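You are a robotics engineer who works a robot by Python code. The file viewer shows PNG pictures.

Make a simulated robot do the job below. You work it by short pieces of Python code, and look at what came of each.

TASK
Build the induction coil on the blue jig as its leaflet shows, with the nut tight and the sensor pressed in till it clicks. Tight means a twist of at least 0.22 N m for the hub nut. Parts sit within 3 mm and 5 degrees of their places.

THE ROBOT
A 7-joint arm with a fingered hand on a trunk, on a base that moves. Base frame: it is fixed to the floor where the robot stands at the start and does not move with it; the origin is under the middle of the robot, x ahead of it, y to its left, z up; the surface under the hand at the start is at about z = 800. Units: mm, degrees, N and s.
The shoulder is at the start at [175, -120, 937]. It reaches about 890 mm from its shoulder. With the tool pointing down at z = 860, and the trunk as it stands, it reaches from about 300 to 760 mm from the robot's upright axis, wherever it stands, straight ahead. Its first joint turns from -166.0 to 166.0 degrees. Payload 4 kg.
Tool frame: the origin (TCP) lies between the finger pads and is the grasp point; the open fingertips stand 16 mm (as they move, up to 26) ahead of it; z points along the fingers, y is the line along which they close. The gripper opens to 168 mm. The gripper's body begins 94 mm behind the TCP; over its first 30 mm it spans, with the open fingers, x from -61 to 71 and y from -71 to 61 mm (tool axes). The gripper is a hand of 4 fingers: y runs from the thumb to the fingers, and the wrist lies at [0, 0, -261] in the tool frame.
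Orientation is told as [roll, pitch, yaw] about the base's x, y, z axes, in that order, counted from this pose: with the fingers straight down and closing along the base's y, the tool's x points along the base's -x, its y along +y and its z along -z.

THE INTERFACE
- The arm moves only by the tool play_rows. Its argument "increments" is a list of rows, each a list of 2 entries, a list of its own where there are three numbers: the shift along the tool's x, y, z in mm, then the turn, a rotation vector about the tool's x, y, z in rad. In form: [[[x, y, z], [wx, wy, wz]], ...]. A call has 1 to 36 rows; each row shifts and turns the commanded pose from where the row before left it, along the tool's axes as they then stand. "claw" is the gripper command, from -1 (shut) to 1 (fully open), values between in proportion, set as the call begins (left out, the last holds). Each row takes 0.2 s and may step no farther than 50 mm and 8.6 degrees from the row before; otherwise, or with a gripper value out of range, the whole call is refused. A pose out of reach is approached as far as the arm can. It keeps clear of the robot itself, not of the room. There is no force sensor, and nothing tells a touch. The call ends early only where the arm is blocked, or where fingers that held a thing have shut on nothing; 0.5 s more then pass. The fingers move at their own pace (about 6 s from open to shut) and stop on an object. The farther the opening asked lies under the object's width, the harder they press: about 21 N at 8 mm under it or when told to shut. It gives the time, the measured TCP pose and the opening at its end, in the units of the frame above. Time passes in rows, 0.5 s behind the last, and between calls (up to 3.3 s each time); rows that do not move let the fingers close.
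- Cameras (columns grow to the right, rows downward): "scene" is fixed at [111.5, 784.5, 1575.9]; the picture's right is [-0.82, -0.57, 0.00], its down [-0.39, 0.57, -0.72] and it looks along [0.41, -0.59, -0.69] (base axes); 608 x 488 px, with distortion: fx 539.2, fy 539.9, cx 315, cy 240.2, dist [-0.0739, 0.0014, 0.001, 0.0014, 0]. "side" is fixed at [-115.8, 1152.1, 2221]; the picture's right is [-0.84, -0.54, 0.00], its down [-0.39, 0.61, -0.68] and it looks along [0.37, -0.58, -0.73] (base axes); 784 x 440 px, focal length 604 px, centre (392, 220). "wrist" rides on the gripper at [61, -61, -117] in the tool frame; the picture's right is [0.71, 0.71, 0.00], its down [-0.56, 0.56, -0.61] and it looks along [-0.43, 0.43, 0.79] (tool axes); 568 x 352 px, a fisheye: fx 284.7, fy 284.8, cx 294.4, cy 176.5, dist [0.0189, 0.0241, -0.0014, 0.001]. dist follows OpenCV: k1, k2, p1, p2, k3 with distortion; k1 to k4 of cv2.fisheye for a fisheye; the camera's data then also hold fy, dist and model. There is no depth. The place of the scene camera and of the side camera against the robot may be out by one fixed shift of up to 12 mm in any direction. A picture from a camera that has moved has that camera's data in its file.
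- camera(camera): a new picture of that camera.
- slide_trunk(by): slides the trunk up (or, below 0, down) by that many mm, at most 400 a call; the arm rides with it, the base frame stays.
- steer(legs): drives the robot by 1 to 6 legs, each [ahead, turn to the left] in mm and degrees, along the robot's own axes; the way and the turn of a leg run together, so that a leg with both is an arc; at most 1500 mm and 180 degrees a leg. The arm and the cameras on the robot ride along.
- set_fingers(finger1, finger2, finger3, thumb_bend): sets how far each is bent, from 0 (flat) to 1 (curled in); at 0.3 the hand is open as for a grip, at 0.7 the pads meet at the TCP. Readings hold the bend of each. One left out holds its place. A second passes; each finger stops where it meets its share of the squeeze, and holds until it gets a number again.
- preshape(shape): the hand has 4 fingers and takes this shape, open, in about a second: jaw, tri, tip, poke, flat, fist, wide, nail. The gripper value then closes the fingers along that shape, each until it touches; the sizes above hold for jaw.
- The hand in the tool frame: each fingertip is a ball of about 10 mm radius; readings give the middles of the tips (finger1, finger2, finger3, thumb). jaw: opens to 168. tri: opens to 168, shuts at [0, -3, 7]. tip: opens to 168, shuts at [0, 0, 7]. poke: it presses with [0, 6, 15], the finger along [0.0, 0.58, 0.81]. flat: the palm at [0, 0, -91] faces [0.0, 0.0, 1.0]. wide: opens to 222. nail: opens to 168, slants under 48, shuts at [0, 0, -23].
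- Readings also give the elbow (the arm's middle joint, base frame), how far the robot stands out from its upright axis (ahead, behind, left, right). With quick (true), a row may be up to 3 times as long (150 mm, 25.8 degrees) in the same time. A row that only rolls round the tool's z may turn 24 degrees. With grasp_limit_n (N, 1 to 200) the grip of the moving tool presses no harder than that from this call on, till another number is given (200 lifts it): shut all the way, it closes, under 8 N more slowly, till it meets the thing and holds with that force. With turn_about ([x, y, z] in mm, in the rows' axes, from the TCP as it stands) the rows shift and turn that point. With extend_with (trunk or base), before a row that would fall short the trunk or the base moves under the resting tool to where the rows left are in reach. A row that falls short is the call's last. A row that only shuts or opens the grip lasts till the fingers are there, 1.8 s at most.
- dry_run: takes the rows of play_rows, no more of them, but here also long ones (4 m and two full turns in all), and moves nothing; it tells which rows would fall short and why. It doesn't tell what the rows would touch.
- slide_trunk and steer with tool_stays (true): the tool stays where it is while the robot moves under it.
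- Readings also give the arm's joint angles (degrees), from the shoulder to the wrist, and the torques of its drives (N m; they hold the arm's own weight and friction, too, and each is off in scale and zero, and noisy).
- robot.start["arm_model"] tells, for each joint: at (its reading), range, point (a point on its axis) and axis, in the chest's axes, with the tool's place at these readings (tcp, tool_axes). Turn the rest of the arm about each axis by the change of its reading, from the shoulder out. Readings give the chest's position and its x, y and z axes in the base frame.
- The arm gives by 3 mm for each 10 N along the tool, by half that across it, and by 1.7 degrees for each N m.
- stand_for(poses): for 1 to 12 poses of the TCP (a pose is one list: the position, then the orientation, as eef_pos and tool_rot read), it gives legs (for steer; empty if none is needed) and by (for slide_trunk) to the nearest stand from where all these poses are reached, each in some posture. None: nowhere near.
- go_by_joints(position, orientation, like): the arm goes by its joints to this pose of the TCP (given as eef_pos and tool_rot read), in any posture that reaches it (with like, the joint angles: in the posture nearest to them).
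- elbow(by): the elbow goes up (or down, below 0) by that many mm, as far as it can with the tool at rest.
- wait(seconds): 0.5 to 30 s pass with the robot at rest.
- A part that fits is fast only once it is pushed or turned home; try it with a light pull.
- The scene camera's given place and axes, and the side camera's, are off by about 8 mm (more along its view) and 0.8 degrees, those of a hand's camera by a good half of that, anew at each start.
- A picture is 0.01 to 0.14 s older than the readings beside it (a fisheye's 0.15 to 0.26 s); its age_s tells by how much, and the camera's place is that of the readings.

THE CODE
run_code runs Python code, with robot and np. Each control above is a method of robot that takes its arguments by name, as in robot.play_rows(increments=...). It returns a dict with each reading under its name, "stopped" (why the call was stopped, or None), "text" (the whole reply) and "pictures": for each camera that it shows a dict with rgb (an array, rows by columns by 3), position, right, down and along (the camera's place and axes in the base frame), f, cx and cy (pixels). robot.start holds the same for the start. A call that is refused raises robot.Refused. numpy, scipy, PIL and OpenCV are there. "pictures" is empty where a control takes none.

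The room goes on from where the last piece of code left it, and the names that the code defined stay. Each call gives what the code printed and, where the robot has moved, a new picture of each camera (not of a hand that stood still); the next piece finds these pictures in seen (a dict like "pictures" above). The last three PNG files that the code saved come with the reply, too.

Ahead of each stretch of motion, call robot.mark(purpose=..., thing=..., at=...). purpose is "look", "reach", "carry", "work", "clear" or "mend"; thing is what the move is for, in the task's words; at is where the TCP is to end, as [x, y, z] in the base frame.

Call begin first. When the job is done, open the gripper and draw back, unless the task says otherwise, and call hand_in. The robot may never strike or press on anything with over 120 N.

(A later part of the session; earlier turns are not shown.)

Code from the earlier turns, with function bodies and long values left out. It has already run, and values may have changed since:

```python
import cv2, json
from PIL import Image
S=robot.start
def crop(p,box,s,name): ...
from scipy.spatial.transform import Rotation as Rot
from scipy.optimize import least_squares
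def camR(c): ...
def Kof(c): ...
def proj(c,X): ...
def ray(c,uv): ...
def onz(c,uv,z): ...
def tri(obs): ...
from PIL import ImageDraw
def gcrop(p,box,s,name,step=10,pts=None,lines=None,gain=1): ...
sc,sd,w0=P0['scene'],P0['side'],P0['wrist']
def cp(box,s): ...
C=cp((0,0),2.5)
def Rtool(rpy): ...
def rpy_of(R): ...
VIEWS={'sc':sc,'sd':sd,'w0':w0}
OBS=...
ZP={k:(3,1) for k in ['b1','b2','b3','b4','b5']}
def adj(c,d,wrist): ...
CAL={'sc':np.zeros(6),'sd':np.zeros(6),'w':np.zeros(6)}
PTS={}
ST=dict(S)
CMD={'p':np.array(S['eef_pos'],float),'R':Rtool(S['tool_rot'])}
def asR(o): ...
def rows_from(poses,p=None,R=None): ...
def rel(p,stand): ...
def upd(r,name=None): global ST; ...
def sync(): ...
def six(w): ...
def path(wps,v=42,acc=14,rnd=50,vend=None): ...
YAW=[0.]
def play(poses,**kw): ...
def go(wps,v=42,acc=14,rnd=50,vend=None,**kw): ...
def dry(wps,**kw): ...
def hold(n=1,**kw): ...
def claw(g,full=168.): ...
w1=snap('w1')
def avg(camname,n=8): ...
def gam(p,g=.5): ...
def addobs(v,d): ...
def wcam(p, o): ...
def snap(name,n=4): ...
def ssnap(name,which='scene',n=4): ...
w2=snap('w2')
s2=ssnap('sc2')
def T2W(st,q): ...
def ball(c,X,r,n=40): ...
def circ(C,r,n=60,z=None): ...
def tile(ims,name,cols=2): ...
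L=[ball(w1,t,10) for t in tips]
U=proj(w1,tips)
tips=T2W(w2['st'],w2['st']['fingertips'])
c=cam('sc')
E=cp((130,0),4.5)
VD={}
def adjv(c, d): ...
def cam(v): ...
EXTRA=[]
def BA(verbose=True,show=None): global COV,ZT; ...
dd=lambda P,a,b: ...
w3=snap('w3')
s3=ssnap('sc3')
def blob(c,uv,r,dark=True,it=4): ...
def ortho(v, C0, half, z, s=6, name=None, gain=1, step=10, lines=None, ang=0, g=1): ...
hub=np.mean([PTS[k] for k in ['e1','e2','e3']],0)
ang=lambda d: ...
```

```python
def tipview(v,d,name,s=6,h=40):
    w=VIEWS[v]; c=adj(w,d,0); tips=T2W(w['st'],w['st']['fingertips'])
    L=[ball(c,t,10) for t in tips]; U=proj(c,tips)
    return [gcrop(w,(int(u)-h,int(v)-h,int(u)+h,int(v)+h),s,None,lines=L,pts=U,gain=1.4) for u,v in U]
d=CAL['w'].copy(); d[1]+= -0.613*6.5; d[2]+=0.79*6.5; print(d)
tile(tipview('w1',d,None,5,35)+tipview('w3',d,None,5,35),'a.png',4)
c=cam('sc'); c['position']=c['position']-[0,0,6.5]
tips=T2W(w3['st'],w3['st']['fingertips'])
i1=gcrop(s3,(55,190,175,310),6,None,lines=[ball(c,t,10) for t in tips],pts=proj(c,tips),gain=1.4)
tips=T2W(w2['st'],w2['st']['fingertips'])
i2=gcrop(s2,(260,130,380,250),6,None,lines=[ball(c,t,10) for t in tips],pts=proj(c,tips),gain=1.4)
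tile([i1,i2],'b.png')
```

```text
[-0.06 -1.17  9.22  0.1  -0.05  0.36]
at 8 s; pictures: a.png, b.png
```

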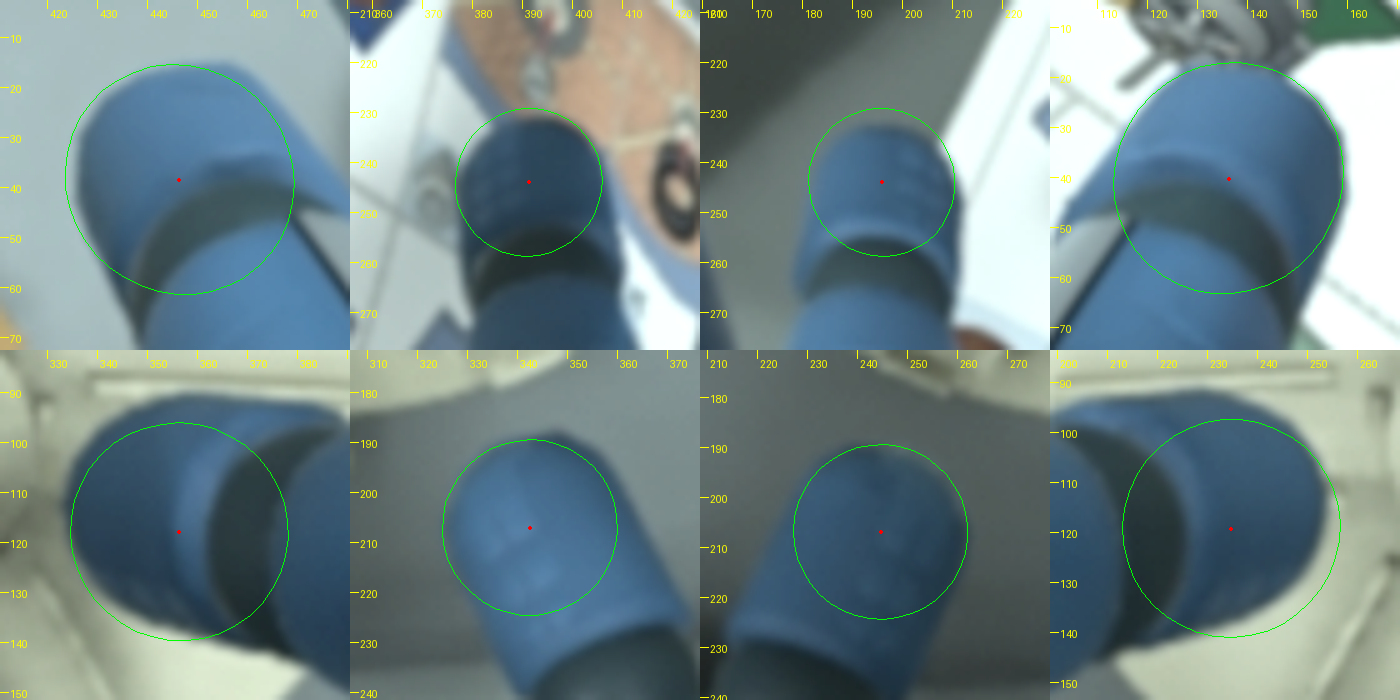

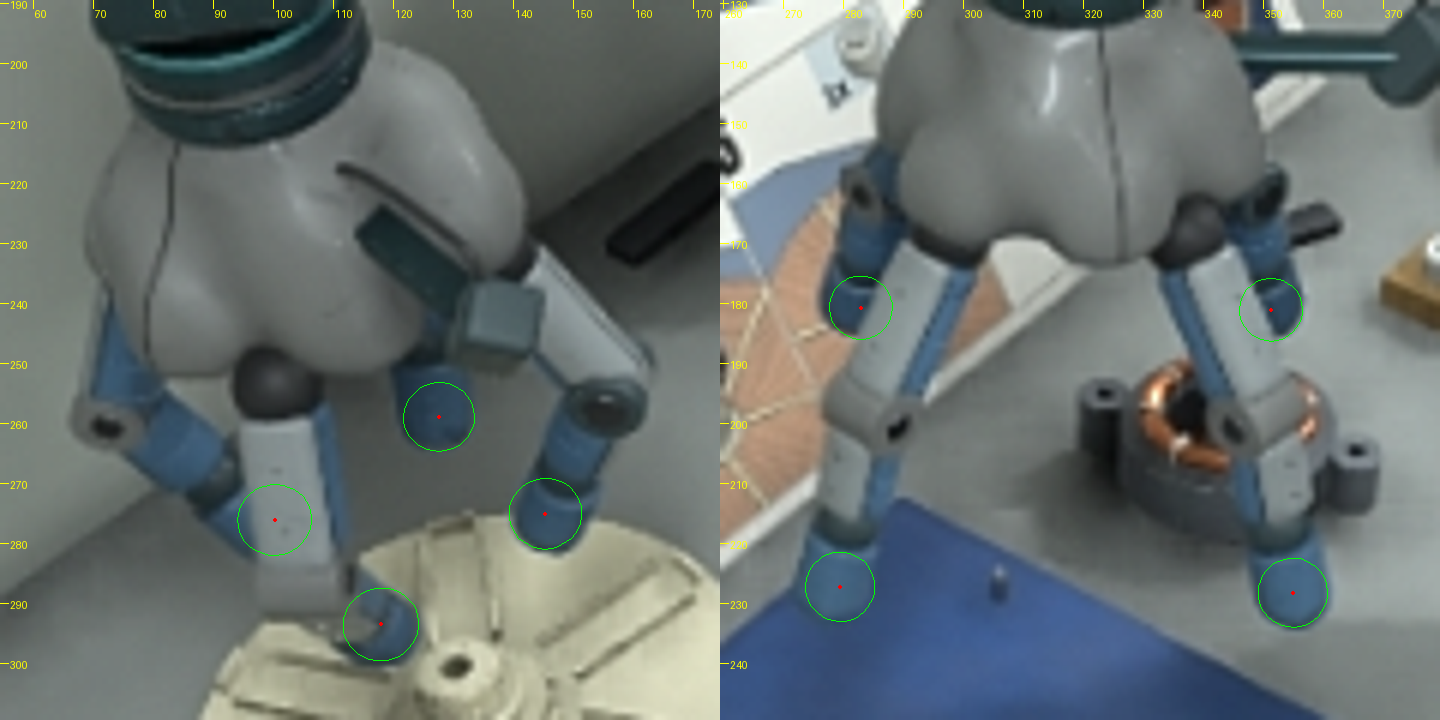

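```python
def sym(r,z=7): return np.array([[r,0,z],[0,r,z],[-r,0,z],[0,-r,z]])
TOBS=[('w1',sym(93.3),[(445.5,38),(392,245),(195.5,246),(136.5,40)],2.),('w3',sym(39.25),[(355.5,115.5),(342.5,206.5),(244,207),(232.5,117)],2.),
('sc2',sym(93.3),[(355,228.3),(278.3,227.5),(281.8,180),(351.3,180.5)],.7),('sc3',sym(39.25)[[0,2,3]],[(118,293.6),(127.7,258.5),(145.8,275.6)],.7)]
def BA(verbose=True,show=None):
    global ZT,COV
    names=[n for n in OBS if len(OBS[n])>1 or n in ZP]
    used=[v for v in VIEWS if any(v in OBS[n] for n in names)]; wv=[v for v in used if v.startswith('w')]
    X0=[PTS[n] if n in PTS else (tri([(cam(v),uv) for v,uv in OBS[n].items()])[0] if len(OBS[n])>1 else onz(cam(list(OBS[n])[0]),list(OBS[n].values())[0],ZT+ZP[n][0])[0]) for n in names]
    x0=np.r_[CAL['sc'],CAL['sd'],CAL['w'],ZT,np.ravel([VD.get(v,np.zeros(6)) for v in wv]),np.ravel(X0)]; k0=19+6*len(wv)
    IDX={v:[i for i,n in enumerate(names) if v in OBS[n]] for v in used}; UV={v:np.array([OBS[names[i]][v] for i in IDX[v]]) for v in used}
    zi=[i for i,n in enumerate(names) if n in ZP]; zz=np.array([ZP[names[i]] for i in zi])
    def res(x,det=False):
        r=[x[0:3]/10,x[3:6]/.6,x[6:9]/10,x[9:12]/.6,x[12:15]/[3,3,7],x[15:18]/.35,[(x[18]-800)/2]]
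        X=x[k0:].reshape(-1,3); out={}
        cal=lambda v:x[0:6] if v.startswith('sc') else x[6:12] if v.startswith('sd') else x[12:18]
        for v in used:
            c=VIEWS[v]
            if v in wv:
                d=x[19+6*wv.index(v):25+6*wv.index(v)]; c=adjv(c,d); r+= [d[:3]/.3,d[3:]/.08]
            c=adj(c,cal(v),0)
            e=proj(c,X[IDX[v]])-UV[v]; out[v]=e; r.append((e/.35).ravel())
        for v,q,uv,sg in TOBS: r.append(((proj(adj(VIEWS[v],cal(v),0),T2W(VIEWS[v]['st'],q))-np.array(uv))/sg).ravel())
        r.append((X[zi,2]-x[18]-zz[:,0])/zz[:,1])
        P=dict(zip(names,X))
        for f in EXTRA: r.append(np.atleast_1d(f(P)))
        return out if det else np.concatenate(r)
    s=least_squares(res,x0,loss='soft_l1',f_scale=1.5,x_scale='jac')
    x=s.x; CAL.update(sc=x[:6],sd=x[6:12],w=x[12:18]); ZT=x[18]
    for i,v in enumerate(wv): VD[v]=x[19+6*i:25+6*i]
    for i,n in enumerate(names): PTS[n]=x[k0+3*i:k0+3+3*i]
    sdv=np.sqrt(np.diag(np.linalg.pinv(s.jac.T@s.jac)))
    print(CAL,'ZT',ZT,'rms',np.sqrt(np.mean(s.fun**2)),'sd w',sdv[12:19])
    for v,e in res(x,True).items():
        bad=[(names[IDX[v][i]],e[i].round(1).tolist()) for i in range(len(e)) if np.hypot(*e[i])>1.0]
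        print(' ',v,len(e),round(np.sqrt((e**2).mean()),2),bad,VD.get(v,''))
    for n in (show or []): i=names.index(n); print(n,PTS[n],sdv[k0+3*i:k0+3*i+3])
EXTRA.append(lambda P:(P['hub'][:2]-(P['e1']+P['e2']+P['e3'])[:2]/3)/.1)
BA(show=['p1','p2','p3','J1','e1','e2','e3','hub','b1','b2'])
hub=np.mean([PTS[k] for k in ['e1','e2','e3']],0); JC=np.mean([PTS[k] for k in ['p1','p2','p3']],0)
print(hub,ang(PTS['e1']-hub),JC,ang(PTS['p3']-JC))
ims=[]
for v,box,s in [('w3',(250,60,345,140),8),('sc',(110,290,155,325),17)]:
    c=cam(v); ims.append(gcrop(c,box,s,None,lines=[proj(c,circ(hub,r,z=ZT+z)) for r,z in [(23,9),(15,14),(11.5,PTS['hub'][2]-ZT)]]))
tile(ims,'a.png')
```

```text
{'sc': array([-4.1 ,  1.37,  1.04, -0.2 ,  0.28, -0.63]), 'sd': array([ 6.74,  7.49,  1.99, -0.16,  0.18,  0.38]), 'w': array([ 0.2 , -0.88,  8.99,  0.19, -0.03,  0.41])} ZT 800.5610009106283 rms 0.5738396873841335 sd w [0.51 0.51 0.7  0.12 0.11 0.11 0.77]
  sc 31 0.18 [] 
  sd 28 0.21 [] 
  w0 14 0.27 [('J1', [-0.9, 0.9])] [-0.17  0.23 -0.06  0.07  0.06  0.04]
  w1 9 0.16 [] [ 0.34 -0.16 -0.03 -0.04 -0.08 -0.1 ]
  w2 8 0.25 [] [-0.21 -0.05 -0.1   0.02  0.04  0.01]
  w3 5 0.12 [] [-0.   -0.06  0.17 -0.03  0.02  0.01]
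p1 [589.96 121.39 823.87] [0.61 0.52 0.75]
p2 [448.96 210.97 823.87] [0.6  0.58 0.75]
p3 [597.02 288.29 823.85] [0.59 0.5  0.75]
J1 [649.72  97.78 810.36] [0.8  0.65 0.86]
e1 [822.   459.37 802.98] [0.63 0.5  0.74]
e2 [668.36 393.8  802.98] [0.54 0.49 0.74]
e3 [688.36 559.64 802.98] [0.6  0.55 0.74]
hub [726.24 470.94 829.63] [0.55 0.46 0.89]
b1 [844.73 274.94 803.5 ] [1.46 1.14 1.25]
b2 [727.28 249.59 803.82] [0.82 0.6  0.93]
[726.24 470.94 802.98] -6.886148903735654 [545.31 206.88 823.86] 57.578718250761575
at 8 s; pictures: a.png
```

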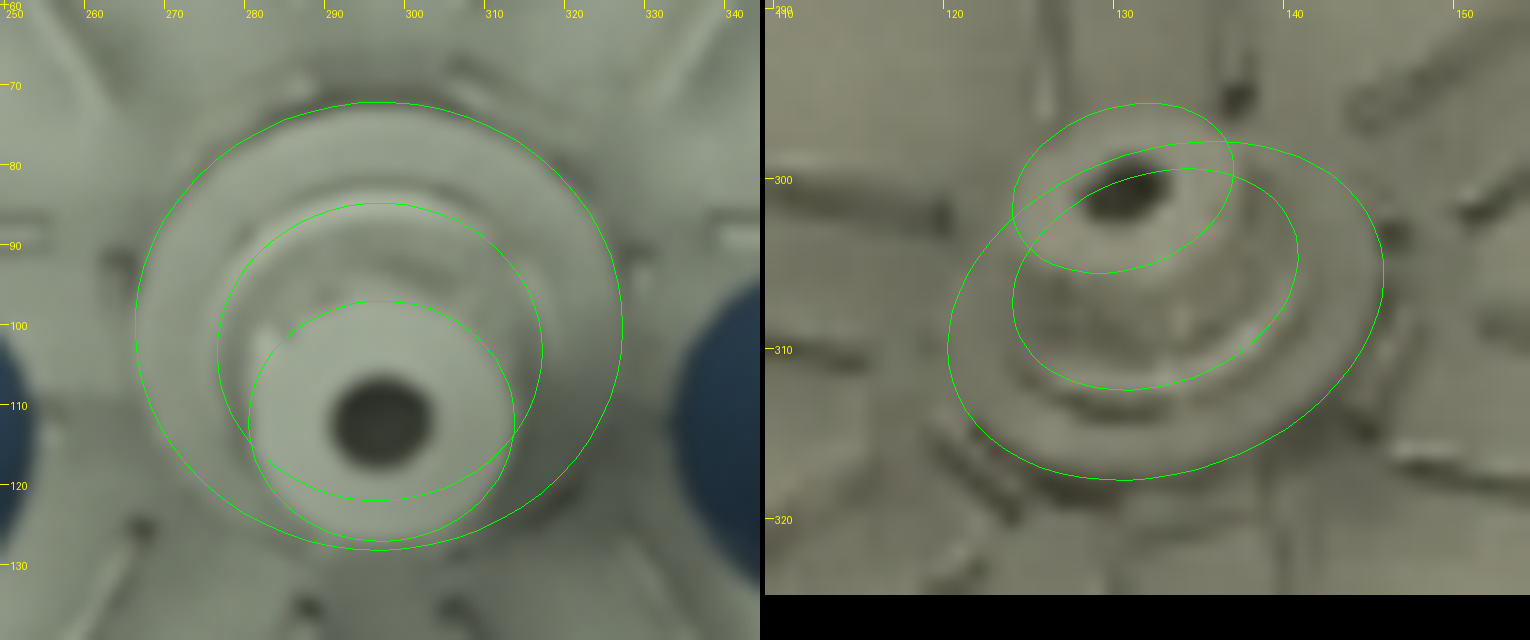

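```python
def syncp(): CMD['p']=np.array(ST['eef_pos'],float)
syncp()
robot.mark(purpose='reach',thing='coil carrier',at=[hub[0],hub[1],830])
go([[hub[0],hub[1],860,-52],[hub[0],hub[1],830,-52]],v=25,acc=10,vend=6,claw=claw(36))
hold(1,claw=-1,grasp_limit_n=200)
w4=snap('w4')
gcrop(w4,(0,0,568,352),2.5,'c.png',step=20,pts=proj(cam('w4'),[PTS[k] for k in ['e1','e2','e3','hub']]))
```

```text
t 9.8 stopped None pos [723.6, 472.0, 830.9] rot [0.0, 0.0, -51.8] gap 35.4 | cmd [726.24 470.94 830.  ] [  0.   0. -52.]
  tips [[27.0, 0.1, 5.9], [0.2, 27.3, 6.7], [-26.6, 0.1, 6.8], [0.1, -26.7, 7.1]] bend [0.62, 0.62, 0.62, 0.62]
  q [-36.4, -16.3, 54.7, 51.8, 0.1, 73.5, 10.7] tau [1.57, 0.12, -26.64, -6.6, -0.1, -0.13, 0.08] chest [183.5, -5.3, 1017.3] [184.5, -6.2, -3.7]
t 11.1 stopped None pos [724.2, 470.2, 832.4] rot [0.0, 0.0, -51.8] gap 19.5 | cmd [726.24 470.94 830.  ] [  0.   0. -52.]
  tips [[18.9, -0.7, 6.6], [-0.4, 18.7, 5.5], [-18.7, -0.2, 6.0], [-0.1, -18.9, 6.5]] bend [0.66, 0.66, 0.65, 0.65]
  q [-36.4, -16.3, 54.7, 51.8, 0.1, 73.5, 10.7] tau [1.29, 0.09, -24.95, -6.81, -0.04, -0.21, 0.0] chest [183.3, -5.5, 1017.3] [184.5, -6.2, -3.7]
at 11 s; pictures: scene, wrist, side, c.png
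```

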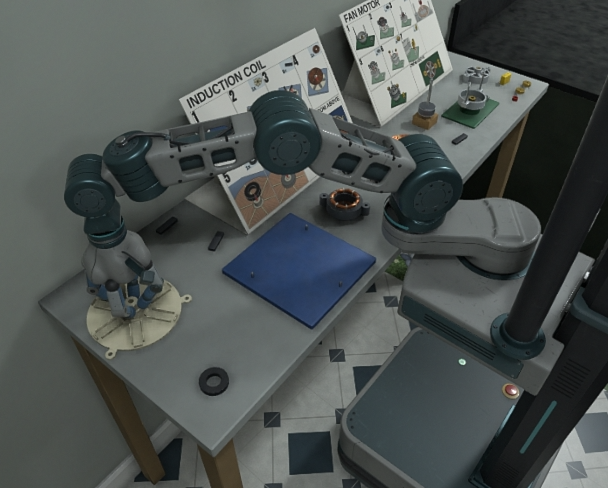

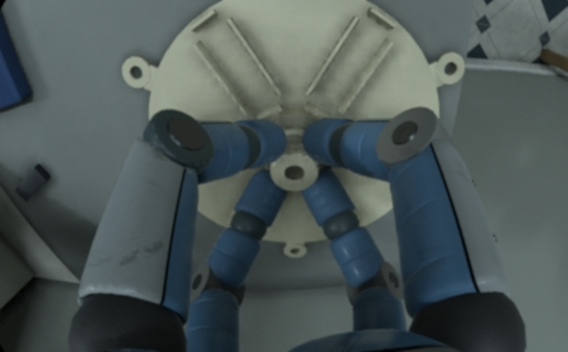

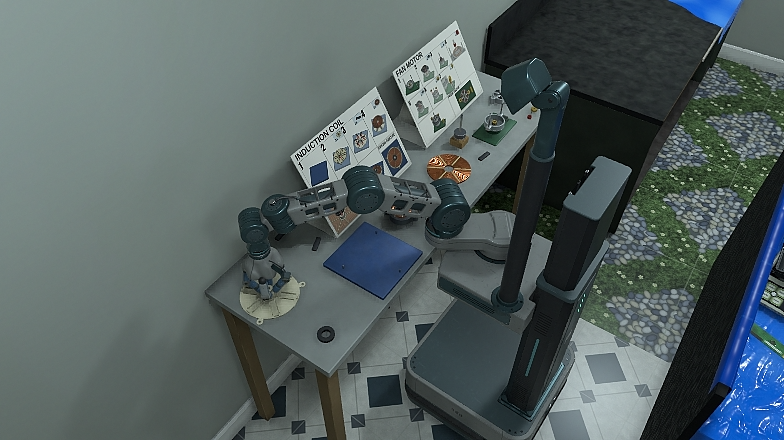

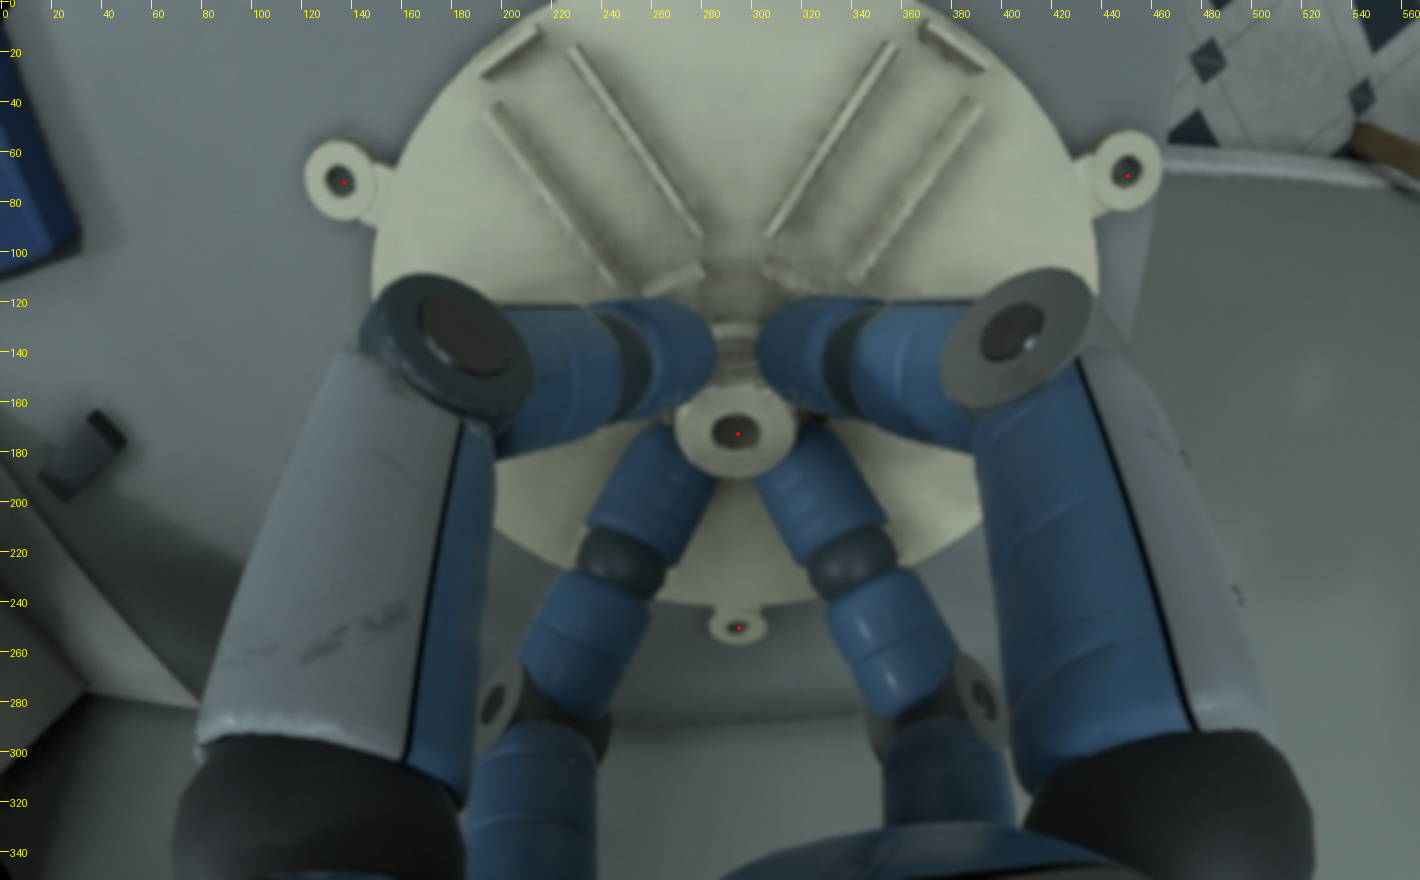

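```python
CMD['p']=CMD['p']+[-1.4,-0.3,0.3]
robot.mark(purpose='carry',thing='coil carrier',at=[JC[0],JC[1],842])
go([[hub[0]-1,hub[1],885,-52],[600,340,890,-20],[JC[0],JC[1],885,0],[JC[0],JC[1],861,3.5]],v=35,acc=9,vend=7,rnd=[30,80,25])
w5=snap('w5'); s5=ssnap('sc5')
gcrop(w5,(0,0,568,352),2.5,'c.png',step=20,pts=proj(cam('w5'),[PTS[k] for k in ['p1','p2','p3','J1','J4','J3']]))
gcrop(s5,(210,150,390,335),6,'b.png')
```

```text
t 14.8 stopped None pos [543.4, 206.4, 860.0] rot [0.0, -0.1, 3.7] gap 20.0 | cmd [545.31 206.88 861.  ] [0.  0.  3.5]
  tips [[18.0, -0.8, 6.1], [-0.2, 18.0, 5.6], [-18.7, -0.3, 5.2], [0.1, -17.5, 5.5]] bend [0.66, 0.66, 0.66, 0.65]
  q [-3.0, -59.1, -3.9, 134.8, 0.1, 49.0, -35.4] tau [1.15, 0.52, -9.91, -6.23, 0.02, 0.08, -0.07] chest [183.3, -5.5, 1017.2] [184.5, -6.2, -3.7]
at 15 s; pictures: scene, wrist, side, c.png, b.png
```

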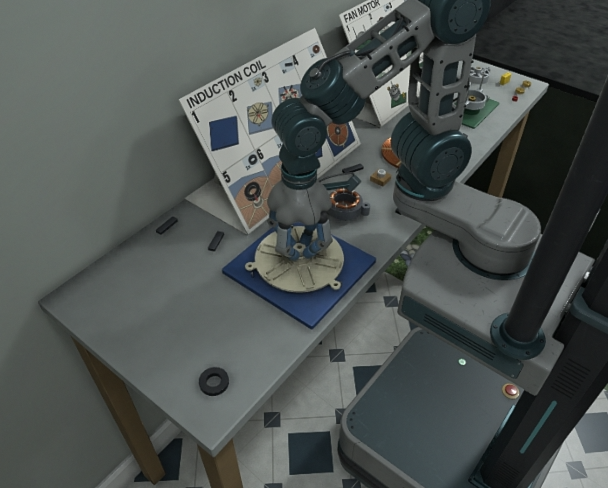

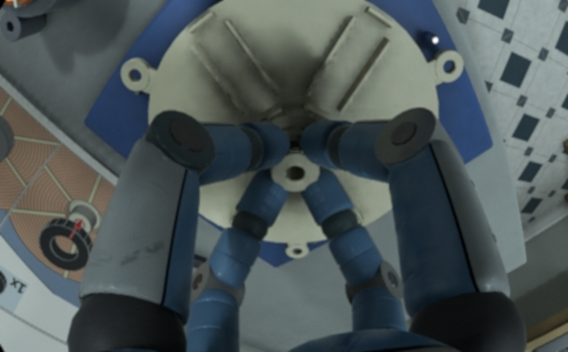

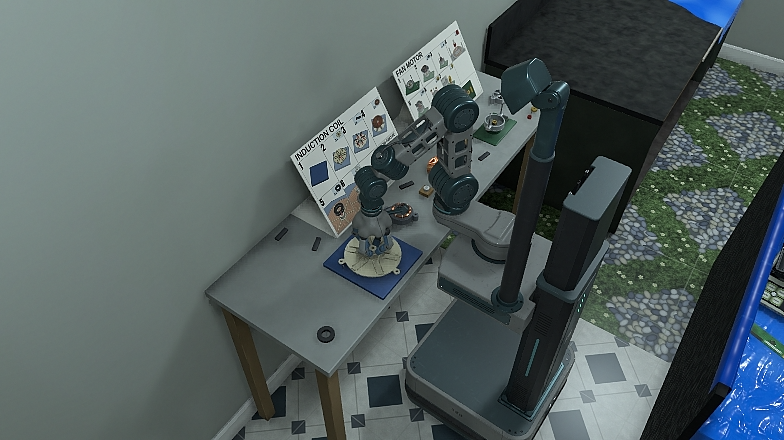

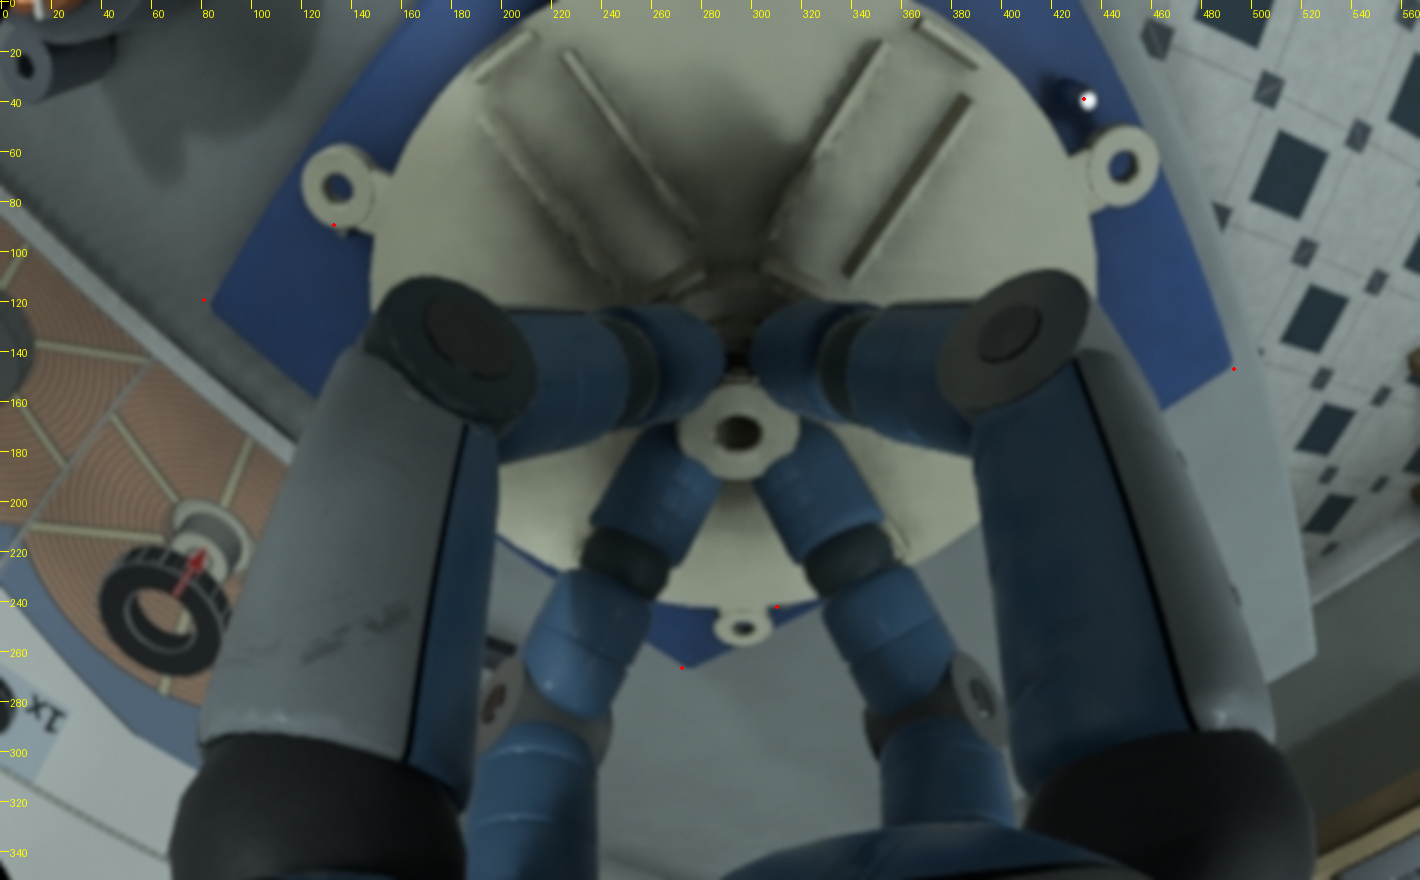

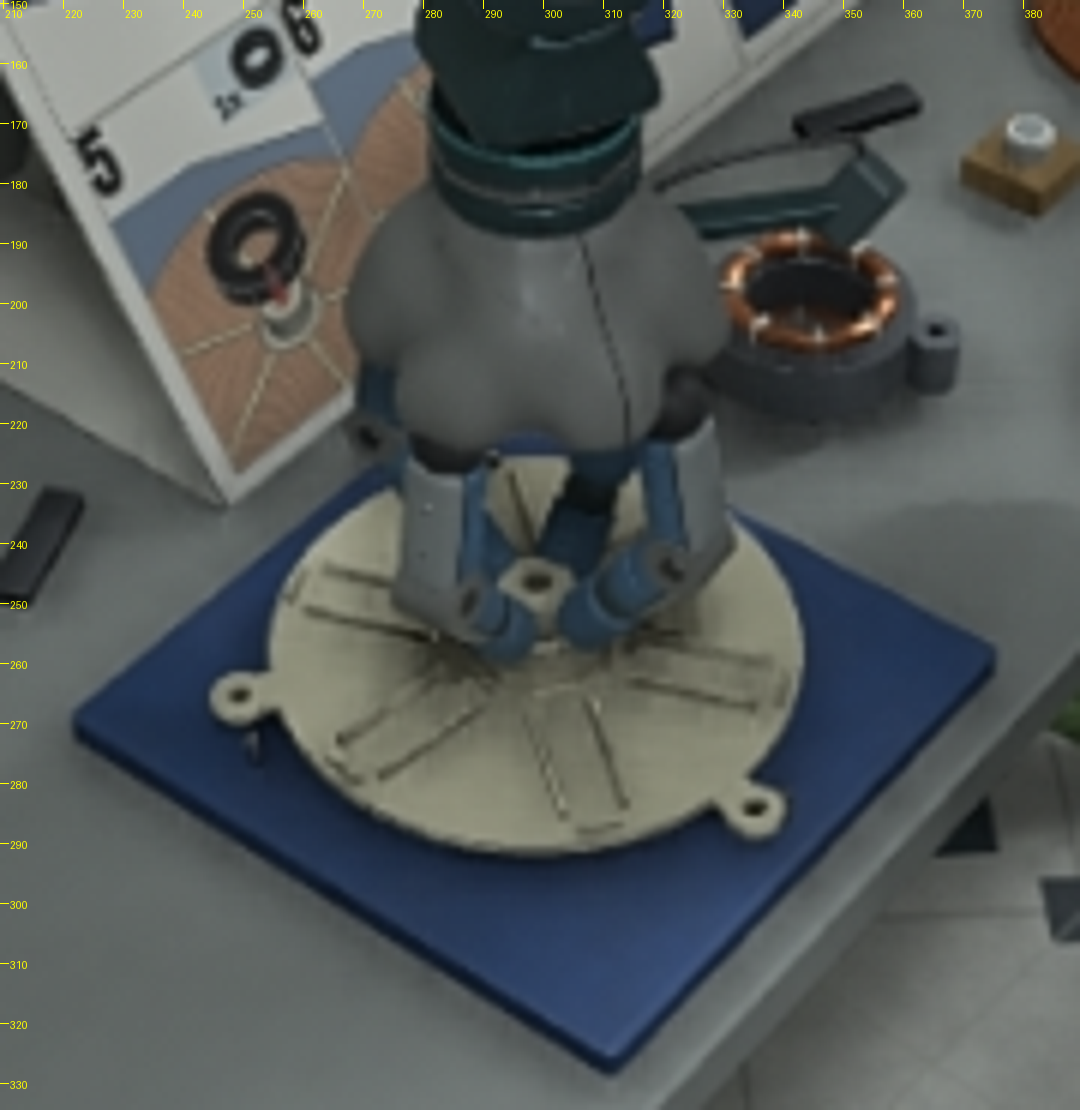

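```python
import inspect
from scipy.ndimage import map_coordinates, gaussian_filter1d
def edgepts(c,X,N,rng=3,chan=None,sign=0,minG=2):
    # X: 3D points on an edge, N: 3D outward normals; returns found pixels, normals, strength
    img=c['rgb'].astype(float); g=img.mean(2) if chan is None else img@np.array(chan,float)
    U=proj(c,X); T=proj(c,X+np.cross([0,0,1],N)*.1)-U; n=np.c_[T[:,1],-T[:,0]]; n/=np.linalg.norm(n,axis=1)[:,None]
    n*=np.sign(((proj(c,X+N*.1)-U)*n).sum(1))[:,None]
    t=np.arange(-rng-1,rng+1.01,.1); out=[];G=[]
    for u,m in zip(U,n):
        p=np.mean([map_coordinates(g,[u[1]+t*m[1]+k*m[0],u[0]+t*m[0]-k*m[1]],order=1,mode='nearest') for k in (-.7,0,.7)],0)
        d=gaussian_filter1d(p,7,order=1)*10; d=np.abs(d) if sign==0 else d*sign
        i=10+np.argmax(d[10:-10]); ok=10<i<len(t)-11 and 2<u[0]<g.shape[1]-3 and 2<u[1]<g.shape[0]-3
        out.append(u+m*t[i]); G.append(d[i] if ok else 0)
    return np.array(out),n,np.array(G)
def corner(v,n,a,b,L=(6,40)):
    c=cam(v); P=PTS[n]; lines=[]
    for o,o2 in ((a,b),(b,a)):
        d=PTS[o]-P; d/=np.linalg.norm(d); N=P-PTS[o2]; N/=np.linalg.norm(N)
        X=P+np.outer(np.linspace(*L,16),d); U,nn,G=edgepts(c,X,np.tile(N,(16,1)),5,chan=[.5,.5,0],sign=1)
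        Q=onz(c,U[G>1],P[2]); off=np.median((Q-P)@N); lines.append((N[:2],off,np.std((Q-P)@N)))
    dlt=np.linalg.solve(np.array([l[0] for l in lines]),[l[1] for l in lines])
    uv=proj(c,P+np.r_[dlt,0])[0]; print(v,n,uv,OBS[n].get(v),[round(l[2],2) for l in lines]); OBS[n][v]=tuple(uv)
corner('w5','J1','J2','J4',(5,30)); corner('w5','J3','J2','J4',(5,25)); corner('w5','J4','J1','J3',(4,16))
corner('w2','J1','J2','J4'); corner('w2','J4','J1','J3'); corner('sc','J1','J2','J4')
OBS['p2']['w5']=blob(w5,(435,39.5),5.5,dark=False)[0]; print(OBS['p2'])
for n,uv,r in [('h2',(134.5,74.5),10),('h3',(449,66),10),('h1',(297,251),6.5),('hh',(295,172.5),14)]:
    b=blob(w5,uv,r); print(n,b); addobs('w5',{n:b[0]})
F=cp((210,150),6)
for n,uv,r in [('h1',F(239,695),3),('h3',F(754,807),3),('hh',F(537,580),3.8)]:
    b=blob(s5,uv,r); print(n,b,uv); addobs('sc5',{n:b[0]})
tile([gcrop(w5,(int(u)-20,int(v)-20,int(u)+20,int(v)+20),12,None,step=5,gain=1.6,pts=[OBS[k]['w5'] for k in OBS if 'w5' in OBS[k]]) for u,v in [(135,80),(442,53),(303,248),(85,121),(490,146),(275,265)]],'c.png',3)
```

```text
w5 J1 [ 82.33 122.34] None [np.float64(0.11), np.float64(0.14)]
w5 J3 [493.21 145.79] None [np.float64(0.07), np.float64(0.12)]
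w5 J4 [274.87 267.38] None [np.float64(0.09), np.float64(0.12)]
w2 J1 [177.   138.82] (177.94444444444446, 138.61111111111111) [np.float64(0.25), np.float64(0.17)]
w2 J4 [331.49 224.48] (331.72222222222223, 224.38888888888889) [np.float64(0.18), np.float64(0.1)]
sc J1 [289.64 212.06] (290.1, 212.5) [np.float64(0.18), np.float64(0.22)]
{'w2': (401.8, 39.4), 'sc': (340.2, 281.6), 'w5': (np.float64(435.005163991626), np.float64(39.78037242443163))}
h2 ((np.float64(134.49189213154366), np.float64(74.87584560874595)), np.float64(117.37337380745879))
h3 ((np.float64(449.08655428585325), np.float64(66.41985742908456)), np.float64(125.25926950747092))
h1 ((np.float64(297.0419330589976), np.float64(251.0171188555398)), np.float64(37.97498528546204))
hh ((np.float64(294.86934462367475), np.float64(172.73910913607895)), np.float64(213.27611940298505))
h1 ((np.float64(249.46097246216934), np.float64(265.3664633765585)), np.float64(7.11431956167629)) (249.33333333333334, 265.3333333333333)
h3 ((np.float64(335.3464026450083), np.float64(284.1970099906562)), np.float64(8.540822590546348)) (335.1666666666667, 284.0)
hh ((np.float64(299.258865248227), np.float64(246.2230496453901)), np.float64(14.242424242424242)) (299.0, 246.16666666666669)
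at 15 s; pictures: c.png
```

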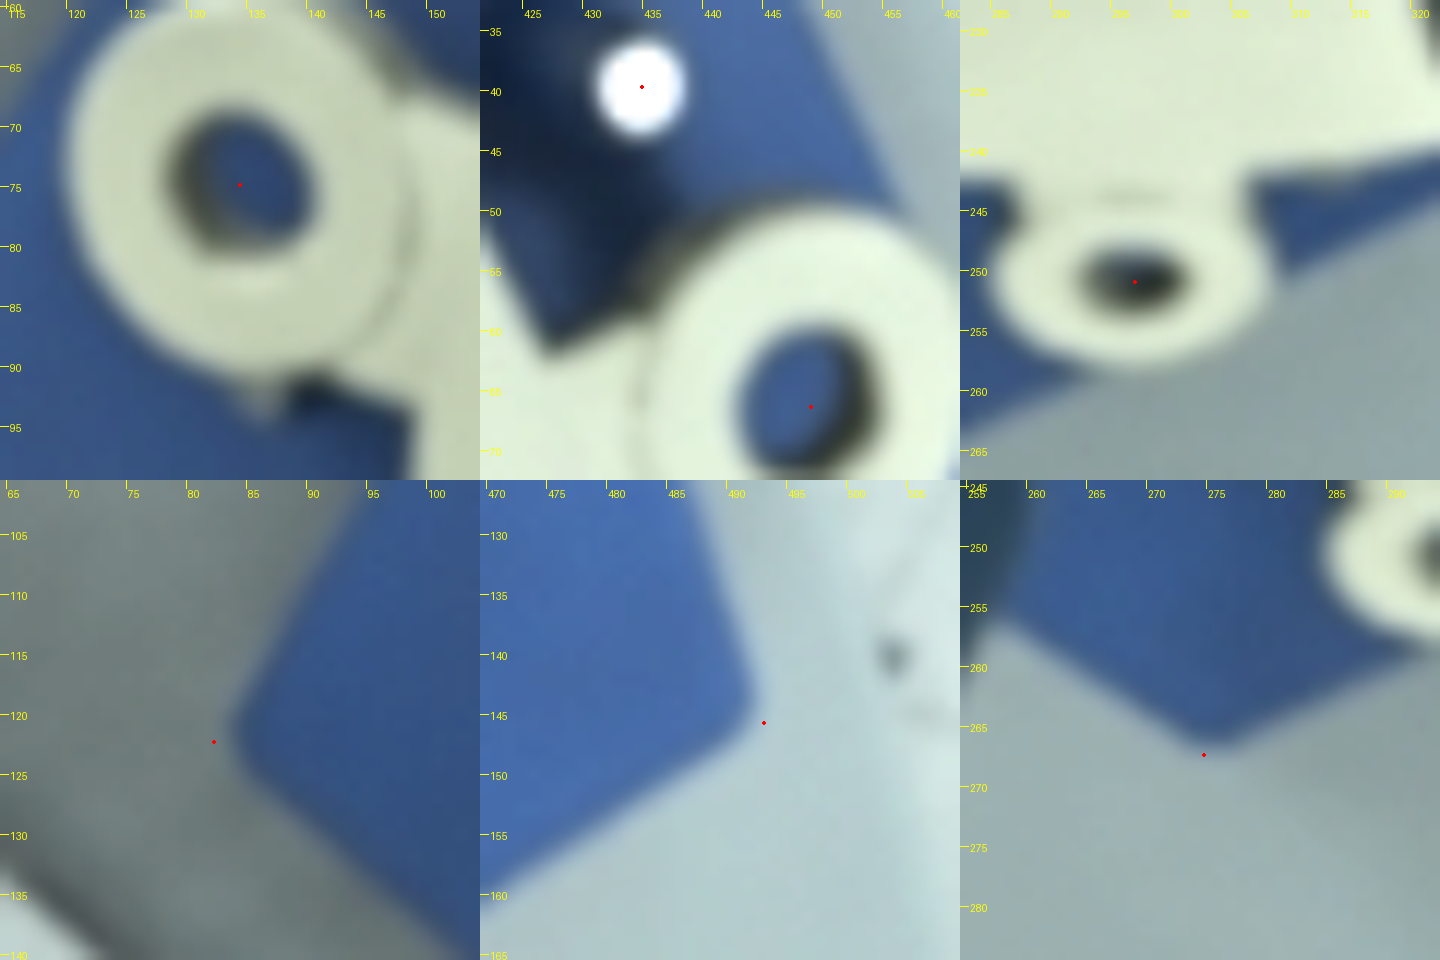

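```python
SIGP,SIGR=0.8,0.1
FREE=set(['h2'])
def BA(show=None,quiet=False):
    global ZT
    names=[n for n in OBS if len(OBS[n])>1 or n in ZP or n in FREE]
    used=[v for v in VIEWS if any(v in OBS[n] for n in names)]; wv=[v for v in used if v.startswith('w')]
    X0=[PTS[n] if n in PTS else (tri([(cam(v),uv) for v,uv in OBS[n].items()])[0] if len(OBS[n])>1 else onz(cam(list(OBS[n])[0]),list(OBS[n].values())[0],ZT+ZP[n][0])[0]) for n in names]
    x0=np.r_[CAL['sc'],CAL['sd'],CAL['w'],ZT,np.ravel([VD.get(v,np.zeros(6)) for v in wv]),np.ravel(X0)]; k0=19+6*len(wv)
    IDX={v:[i for i,n in enumerate(names) if v in OBS[n]] for v in used}; UV={v:np.array([OBS[names[i]][v] for i in IDX[v]]) for v in used}
    zi=[i for i,n in enumerate(names) if n in ZP]; zz=np.array([ZP[names[i]] for i in zi])
    def res(x,det=False):
        r=[x[0:3]/10,x[3:6]/.6,x[6:9]/10,x[9:12]/.6,x[12:15]/[3,3,7],x[15:18]/.35,[(x[18]-800)/2]]
        X=x[k0:].reshape(-1,3); out={}
        cal=lambda v:x[0:6] if v.startswith('sc') else x[6:12] if v.startswith('sd') else x[12:18]
        for v in used:
            c=VIEWS[v]
            if v in wv:
                d=x[19+6*wv.index(v):25+6*wv.index(v)]; c=adjv(c,d); r+= [d[:3]/SIGP,d[3:]/SIGR]
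            c=adj(c,cal(v),0)
            e=proj(c,X[IDX[v]])-UV[v]; out[v]=e; r.append((e/.3).ravel())
        for v,q,uv,sg in TOBS: r.append(((proj(adj(VIEWS[v],cal(v),0),T2W(VIEWS[v]['st'],q))-np.array(uv))/sg).ravel())
        r.append((X[zi,2]-x[18]-zz[:,0])/zz[:,1])
        P=dict(zip(names,X)); P['VD']={v:x[19+6*i:25+6*i] for i,v in enumerate(wv)}
        for f in EXTRA: r.append(np.atleast_1d(f(P)))
        return out if det else np.concatenate(r)
    s=least_squares(res,x0,loss='soft_l1',f_scale=1.5,x_scale='jac')
    x=s.x; CAL.update(sc=x[:6],sd=x[6:12],w=x[12:18]); ZT=x[18]
    for i,v in enumerate(wv): VD[v]=x[19+6*i:25+6*i]
    for i,n in enumerate(names): PTS[n]=x[k0+3*i:k0+3+3*i]
    sdv=np.sqrt(np.diag(np.linalg.pinv(s.jac.T@s.jac)))
    print(CAL,'ZT',ZT,'rms',np.sqrt(np.mean(s.fun**2)),'sd w',sdv[12:19])
    for v,e in res(x,True).items():
        bad=[(names[IDX[v][i]],e[i].round(1).tolist()) for i in range(len(e)) if np.hypot(*e[i])>.8]
        print(' ',v,len(e),round(np.sqrt((e**2).mean()),2),bad,VD.get(v,''))
    for n in (show or []): i=names.index(n); print(n,PTS[n],sdv[k0+3*i:k0+3*i+3])
def W2T(v,X,d=None):
    st=VIEWS[v]['st']; d=VD.get(v,np.zeros(6)) if d is None else d
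    return (X-np.array(st['eef_pos'])-d[:3])@(Rot.from_rotvec(np.radians(d[3:])).as_matrix()@Rtool(st['tool_rot']))
del OBS['J1']['w0']
PTS['h2']=onz(cam('w5'),OBS['h2']['w5'],831)[0]
EXTRA.append(lambda P:np.array([dd(P,a,b)-dd(P,'e1','e2') for a,b in (('h1','h2'),('h2','h3'),('h1','h3'))]+[dd(P,a,'hh')-dd(P,'e1','hub') for a in ('h1','h2','h3')])/.05)
EXTRA.append(lambda P:(W2T('w5',P['hh'],P['VD']['w5'])[:2]-[-.1,0])/.4)
BA(show=['p1','p2','p3','J1','h1','h2','h3','hh','hub'])
JC=np.mean([PTS[k] for k in ['p1','p2','p3']],0); HC=np.mean([PTS[k] for k in ['h1','h2','h3']],0)
print(JC,ang(PTS['p3']-JC),HC,ang(PTS['h1']-HC),W2T('w5',PTS['hh']),W2T('w5',HC))
```

```text
{'sc': array([-4.5 , -1.04, -0.27, -0.34,  0.34, -0.67]), 'sd': array([ 6.75,  4.12,  0.39, -0.27,  0.2 ,  0.36]), 'w': array([-0.26, -1.01,  7.84,  0.28,  0.08,  0.53])} ZT 800.8251187205475 rms 0.6905202070624835 sd w [0.48 0.51 0.65 0.11 0.11 0.11 0.77]
  sc 31 0.18 [] 
  sd 28 0.22 [] 
  w0 13 0.12 [] [-0.4   0.8  -0.16  0.05  0.05  0.07]
  w1 9 0.15 [] [ 0.78 -0.09 -0.51 -0.02 -0.03 -0.09]
  w2 8 0.23 [] [-0.39  0.31 -0.05  0.03 -0.01  0.11]
  w3 5 0.1 [] [ 0.    0.08  0.38 -0.06  0.02  0.03]
  w5 8 0.14 [] [ 0.31 -0.88 -0.02  0.01  0.05 -0.24]
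  sc5 3 0.21 [] 
p1 [588.95 121.33 824.42] [0.59 0.6  0.74]
p2 [447.75 210.86 824.43] [0.56 0.61 0.74]
p3 [595.87 288.37 824.4 ] [0.56 0.54 0.74]
J1 [650.54  97.05 810.21] [0.77 0.69 0.75]
h1 [607.05 281.18 831.07] [0.56 0.54 0.78]
h2 [576.35 116.83 831.63] [0.58 0.61 0.8 ]
h3 [449.39 225.61 829.81] [0.55 0.62 0.79]
hh [543.99 207.99 857.61] [0.5  0.54 0.73]
hub [725.27 471.24 830.32] [0.69 0.59 0.79]
[544.19 206.85 824.42] 57.627479763657576 [544.26 207.87 830.84] 49.41904436645788 [-0.43  2.46  2.37] [-0.67  2.31 29.14]
at 15 s; pictures: none, as the robot has not moved
```

```python
Rw=Rtool(S['tool_rot']).T@camR(w0); pw=Rtool(S['tool_rot']).T@(w0['position']-np.array(S['eef_pos']))
print(pw,Rw)
pw=np.array([60.9,-60.9,-116.5]); a_=np.arcsin(.613); s2_=2**-.5
Rw=np.array([[s2_,s2_,0],[-s2_*np.cos(a_),s2_*np.cos(a_),-np.sin(a_)],[-s2_*np.sin(a_),s2_*np.sin(a_),np.cos(a_)]]).T
def tcp_of(c):
    R=camR(c)@Rw.T; return c['position']-R@pw,rpy_of(R)
AM=S['arm_model']
def fk(st,joints=False):
    R=np.eye(3);t=np.zeros(3); J=[]
    for q,q0,p,a in zip(st['joint angles'],AM['at'],AM['point'],AM['axis']):
        p=np.array(p);a=np.array(a)/np.linalg.norm(a); Ri=Rot.from_rotvec(a*np.radians(q-q0)).as_matrix()
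        J.append(R@p+t); t=R@(p-Ri@p)+t; R=R@Ri
    Rc=np.array(st['chest axes']).T; pc=np.array(st['chest position'])
    if joints: return [pc+Rc@j for j in J]
    return pc+Rc@(R@np.array(AM['tcp'])+t), rpy_of(Rc@R@np.array(AM['tool_axes']).T)
for v in ['w0','w1','w2','w3','w4','w5']:
    c=VIEWS[v]; print(v,*tcp_of(c),c['st']['eef_pos'],c['st']['tool_rot'],*fk(c['st']))
```

```text
[  61.1  -60.7 -116.5] [[ 0.71 -0.56 -0.43]
 [ 0.71  0.56  0.43]
 [-0.   -0.61  0.79]]
w0 [ 464.5  -206.89 1057.2 ] [ 0.01  0.   -0.01] [464.7, -207.1, 1057.2] [0.0, 0.0, 0.0] [ 464.06 -206.52 1056.26] [-0.02  0.01 -0.01]
w1 [ 631.39 -242.8  1056.64] [ 0.11 -0.11 -3.84] [632.1, -243.7, 1056.6] [-0.1, 0.0, -3.9] [ 632.21 -244.25 1057.24] [-0.03 -0.03 -3.98]
w2 [535.93 163.86 945.26] [  0.06  -0.08 -10.11] [536.3, 163.0, 944.6] [-0.1, 0.1, -10.0] [537.75 164.19 946.04] [ -0.02  -0.03 -10.03]
w3 [724.16 468.95 900.97] [ -0.04  -0.01 -51.86] [726.4, 468.8, 900.6] [0.0, 0.0, -52.1] [725.42 469.45 900.3 ] [ -0.2   -0.03 -51.94]
w4 [723.79 471.03 832.08] [  0.01  -0.07 -51.98] [724.2, 470.2, 832.4] [0.0, 0.0, -51.8] [725.1  471.11 831.84] [  0.    -0.03 -51.93]
w5 [543.26 208.15 858.83] [ 0.05 -0.17  3.72] [543.4, 206.4, 860.0] [0.0, -0.1, 3.7] [545.44 207.83 860.23] [ 0.04 -0.11  3.59]
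at 15 s; pictures: none, as the robot has not moved
```

```python
def rebuild(c):
    if 'raw' in c: return
    p1,o1=tcp_of(c); st=dict(c['st']); c['raw']=(p1,o1,st['eef_pos'],st['tool_rot'])
    p=(p1+np.array(st['eef_pos']))/2
    Rs=[Rtool(o1),Rtool(st['tool_rot']),Rtool(fk(st)[1])]
    R=Rot.from_matrix(Rs).mean().as_matrix()
    st['eef_pos']=p; st['tool_rot']=rpy_of(R); c['st']=st
    c['position']=p+R@pw; c['right'],c['down'],c['along']=(R@Rw).T
for v in ['w0','w1','w2','w3','w4','w5']: rebuild(VIEWS[v])
_snap=snap
def snap(name,n=4):
    c=_snap(name,n); rebuild(c); print(name,'pose',c['st']['eef_pos'],c['st']['tool_rot'],'minus cmd',c['st']['eef_pos']-CMD['p']); return c
SIGP,SIGR=0.55,0.07; VD.clear()
BA(show=['p1','p2','p3','J1','h1','h2','h3','hh','hub'])
JC=np.mean([PTS[k] for k in ['p1','p2','p3']],0); HC=np.mean([PTS[k] for k in ['h1','h2','h3']],0)
print(JC,ang(PTS['p3']-JC),HC,ang(PTS['h1']-HC),W2T('w5',PTS['hh']),W2T('w5',HC))
```

```text
{'sc': array([-4.74, -1.8 , -1.18, -0.39,  0.36, -0.66]), 'sd': array([ 6.33,  2.58, -1.58, -0.32,  0.23,  0.38]), 'w': array([-0.06, -1.79,  8.14,  0.22,  0.08,  0.54])} ZT 799.9796983120688 rms 0.614753721180523 sd w [0.43 0.47 0.64 0.1  0.1  0.09 0.72]
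  sc 31 0.19 [] 
  sd 28 0.22 [('LBL', [0.2, 0.8])] 
  w0 13 0.12 [] [-0.53  0.38 -0.2   0.01  0.05  0.05]
  w1 9 0.15 [] [ 0.67 -0.11 -0.2  -0.01 -0.03 -0.05]
  w2 8 0.22 [] [-0.12  0.33  0.39  0.03 -0.02  0.05]
  w3 5 0.12 [] [-0.23 -0.15  0.4  -0.05  0.02  0.03]
  w5 8 0.14 [] [ 0.55 -0.39 -0.41  0.01  0.03 -0.15]
  sc5 3 0.21 [] 
p1 [589.04 120.82 823.68] [0.52 0.52 0.69]
p2 [447.65 210.48 823.69] [0.53 0.53 0.69]
p3 [595.99 288.09 823.66] [0.51 0.48 0.69]
J1 [650.67  96.58 809.54] [0.69 0.6  0.69]
h1 [607.17 280.94 830.43] [0.49 0.47 0.72]
h2 [576.48 116.35 830.95] [0.51 0.52 0.75]
h3 [449.3  225.24 829.16] [0.51 0.53 0.74]
hh [544.05 207.63 856.96] [0.45 0.46 0.68]
hub [725.99 471.13 829.32] [0.58 0.51 0.74]
[544.23 206.46 823.68] 57.62005952930741 [544.32 207.51 830.18] 49.43696283283284 [-0.21  0.73  2.05] [-0.42  0.58 28.83]
at 15 s; pictures: none, as the robot has not moved
```

```python
def rel_go(dlist,**kw):
    o=rpy_of(CMD['R']); o[2]+=360*round((YAW[0]-o[2])/360); base=np.r_[CMD['p'],o]
    return go([base+six(d) for d in dlist],**kw)
rel_go([[-0.1,-1.05,0,8.2],[-0.1,-1.05,-3,8.2]],v=12,acc=8,vend=3,rnd=2)
w6=snap('w6'); s6=ssnap('sc6')
c=cam('w6')
tile([gcrop(w6,(int(u)-20,int(v)-20,int(u)+20,int(v)+20),12,None,step=5,gain=1.6,pts=proj(c,[PTS[k] for k in ['p1','p2','p3']])) for u,v in [(135,75),(449,66),(297,250)]]+[gcrop(s6,(int(u)-12,int(v)-12,int(u)+12,int(v)+12),20,None,step=5,gain=1.6,pts=[(u,v)]) for u,v in [OBS['p2']['sc'],OBS['p3']['sc']]],'c.png',3)
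```

```text
t 16.7 stopped None pos [544.8, 206.6, 858.7] rot [0.1, 0.0, 11.7] gap 19.9 | cmd [545.21 205.83 858.  ] [ 0.   0.  11.7]
  tips [[18.0, -0.8, 6.1], [-0.2, 18.0, 5.6], [-18.7, -0.3, 5.2], [0.1, -17.5, 5.5]] bend [0.66, 0.66, 0.66, 0.65]
  q [-2.1, -60.0, -3.4, 134.6, 0.0, 48.7, -43.5] tau [1.31, 0.32, -10.03, -6.04, -0.02, 0.0, 0.05] chest [183.4, -5.5, 1017.2] [184.5, -6.2, -3.7]
w6 pose [545.09 206.7  858.56] [ 0.05 -0.06 11.76] minus cmd [-0.13  0.87  0.56]
at 17 s; pictures: scene, wrist, side, c.png
```

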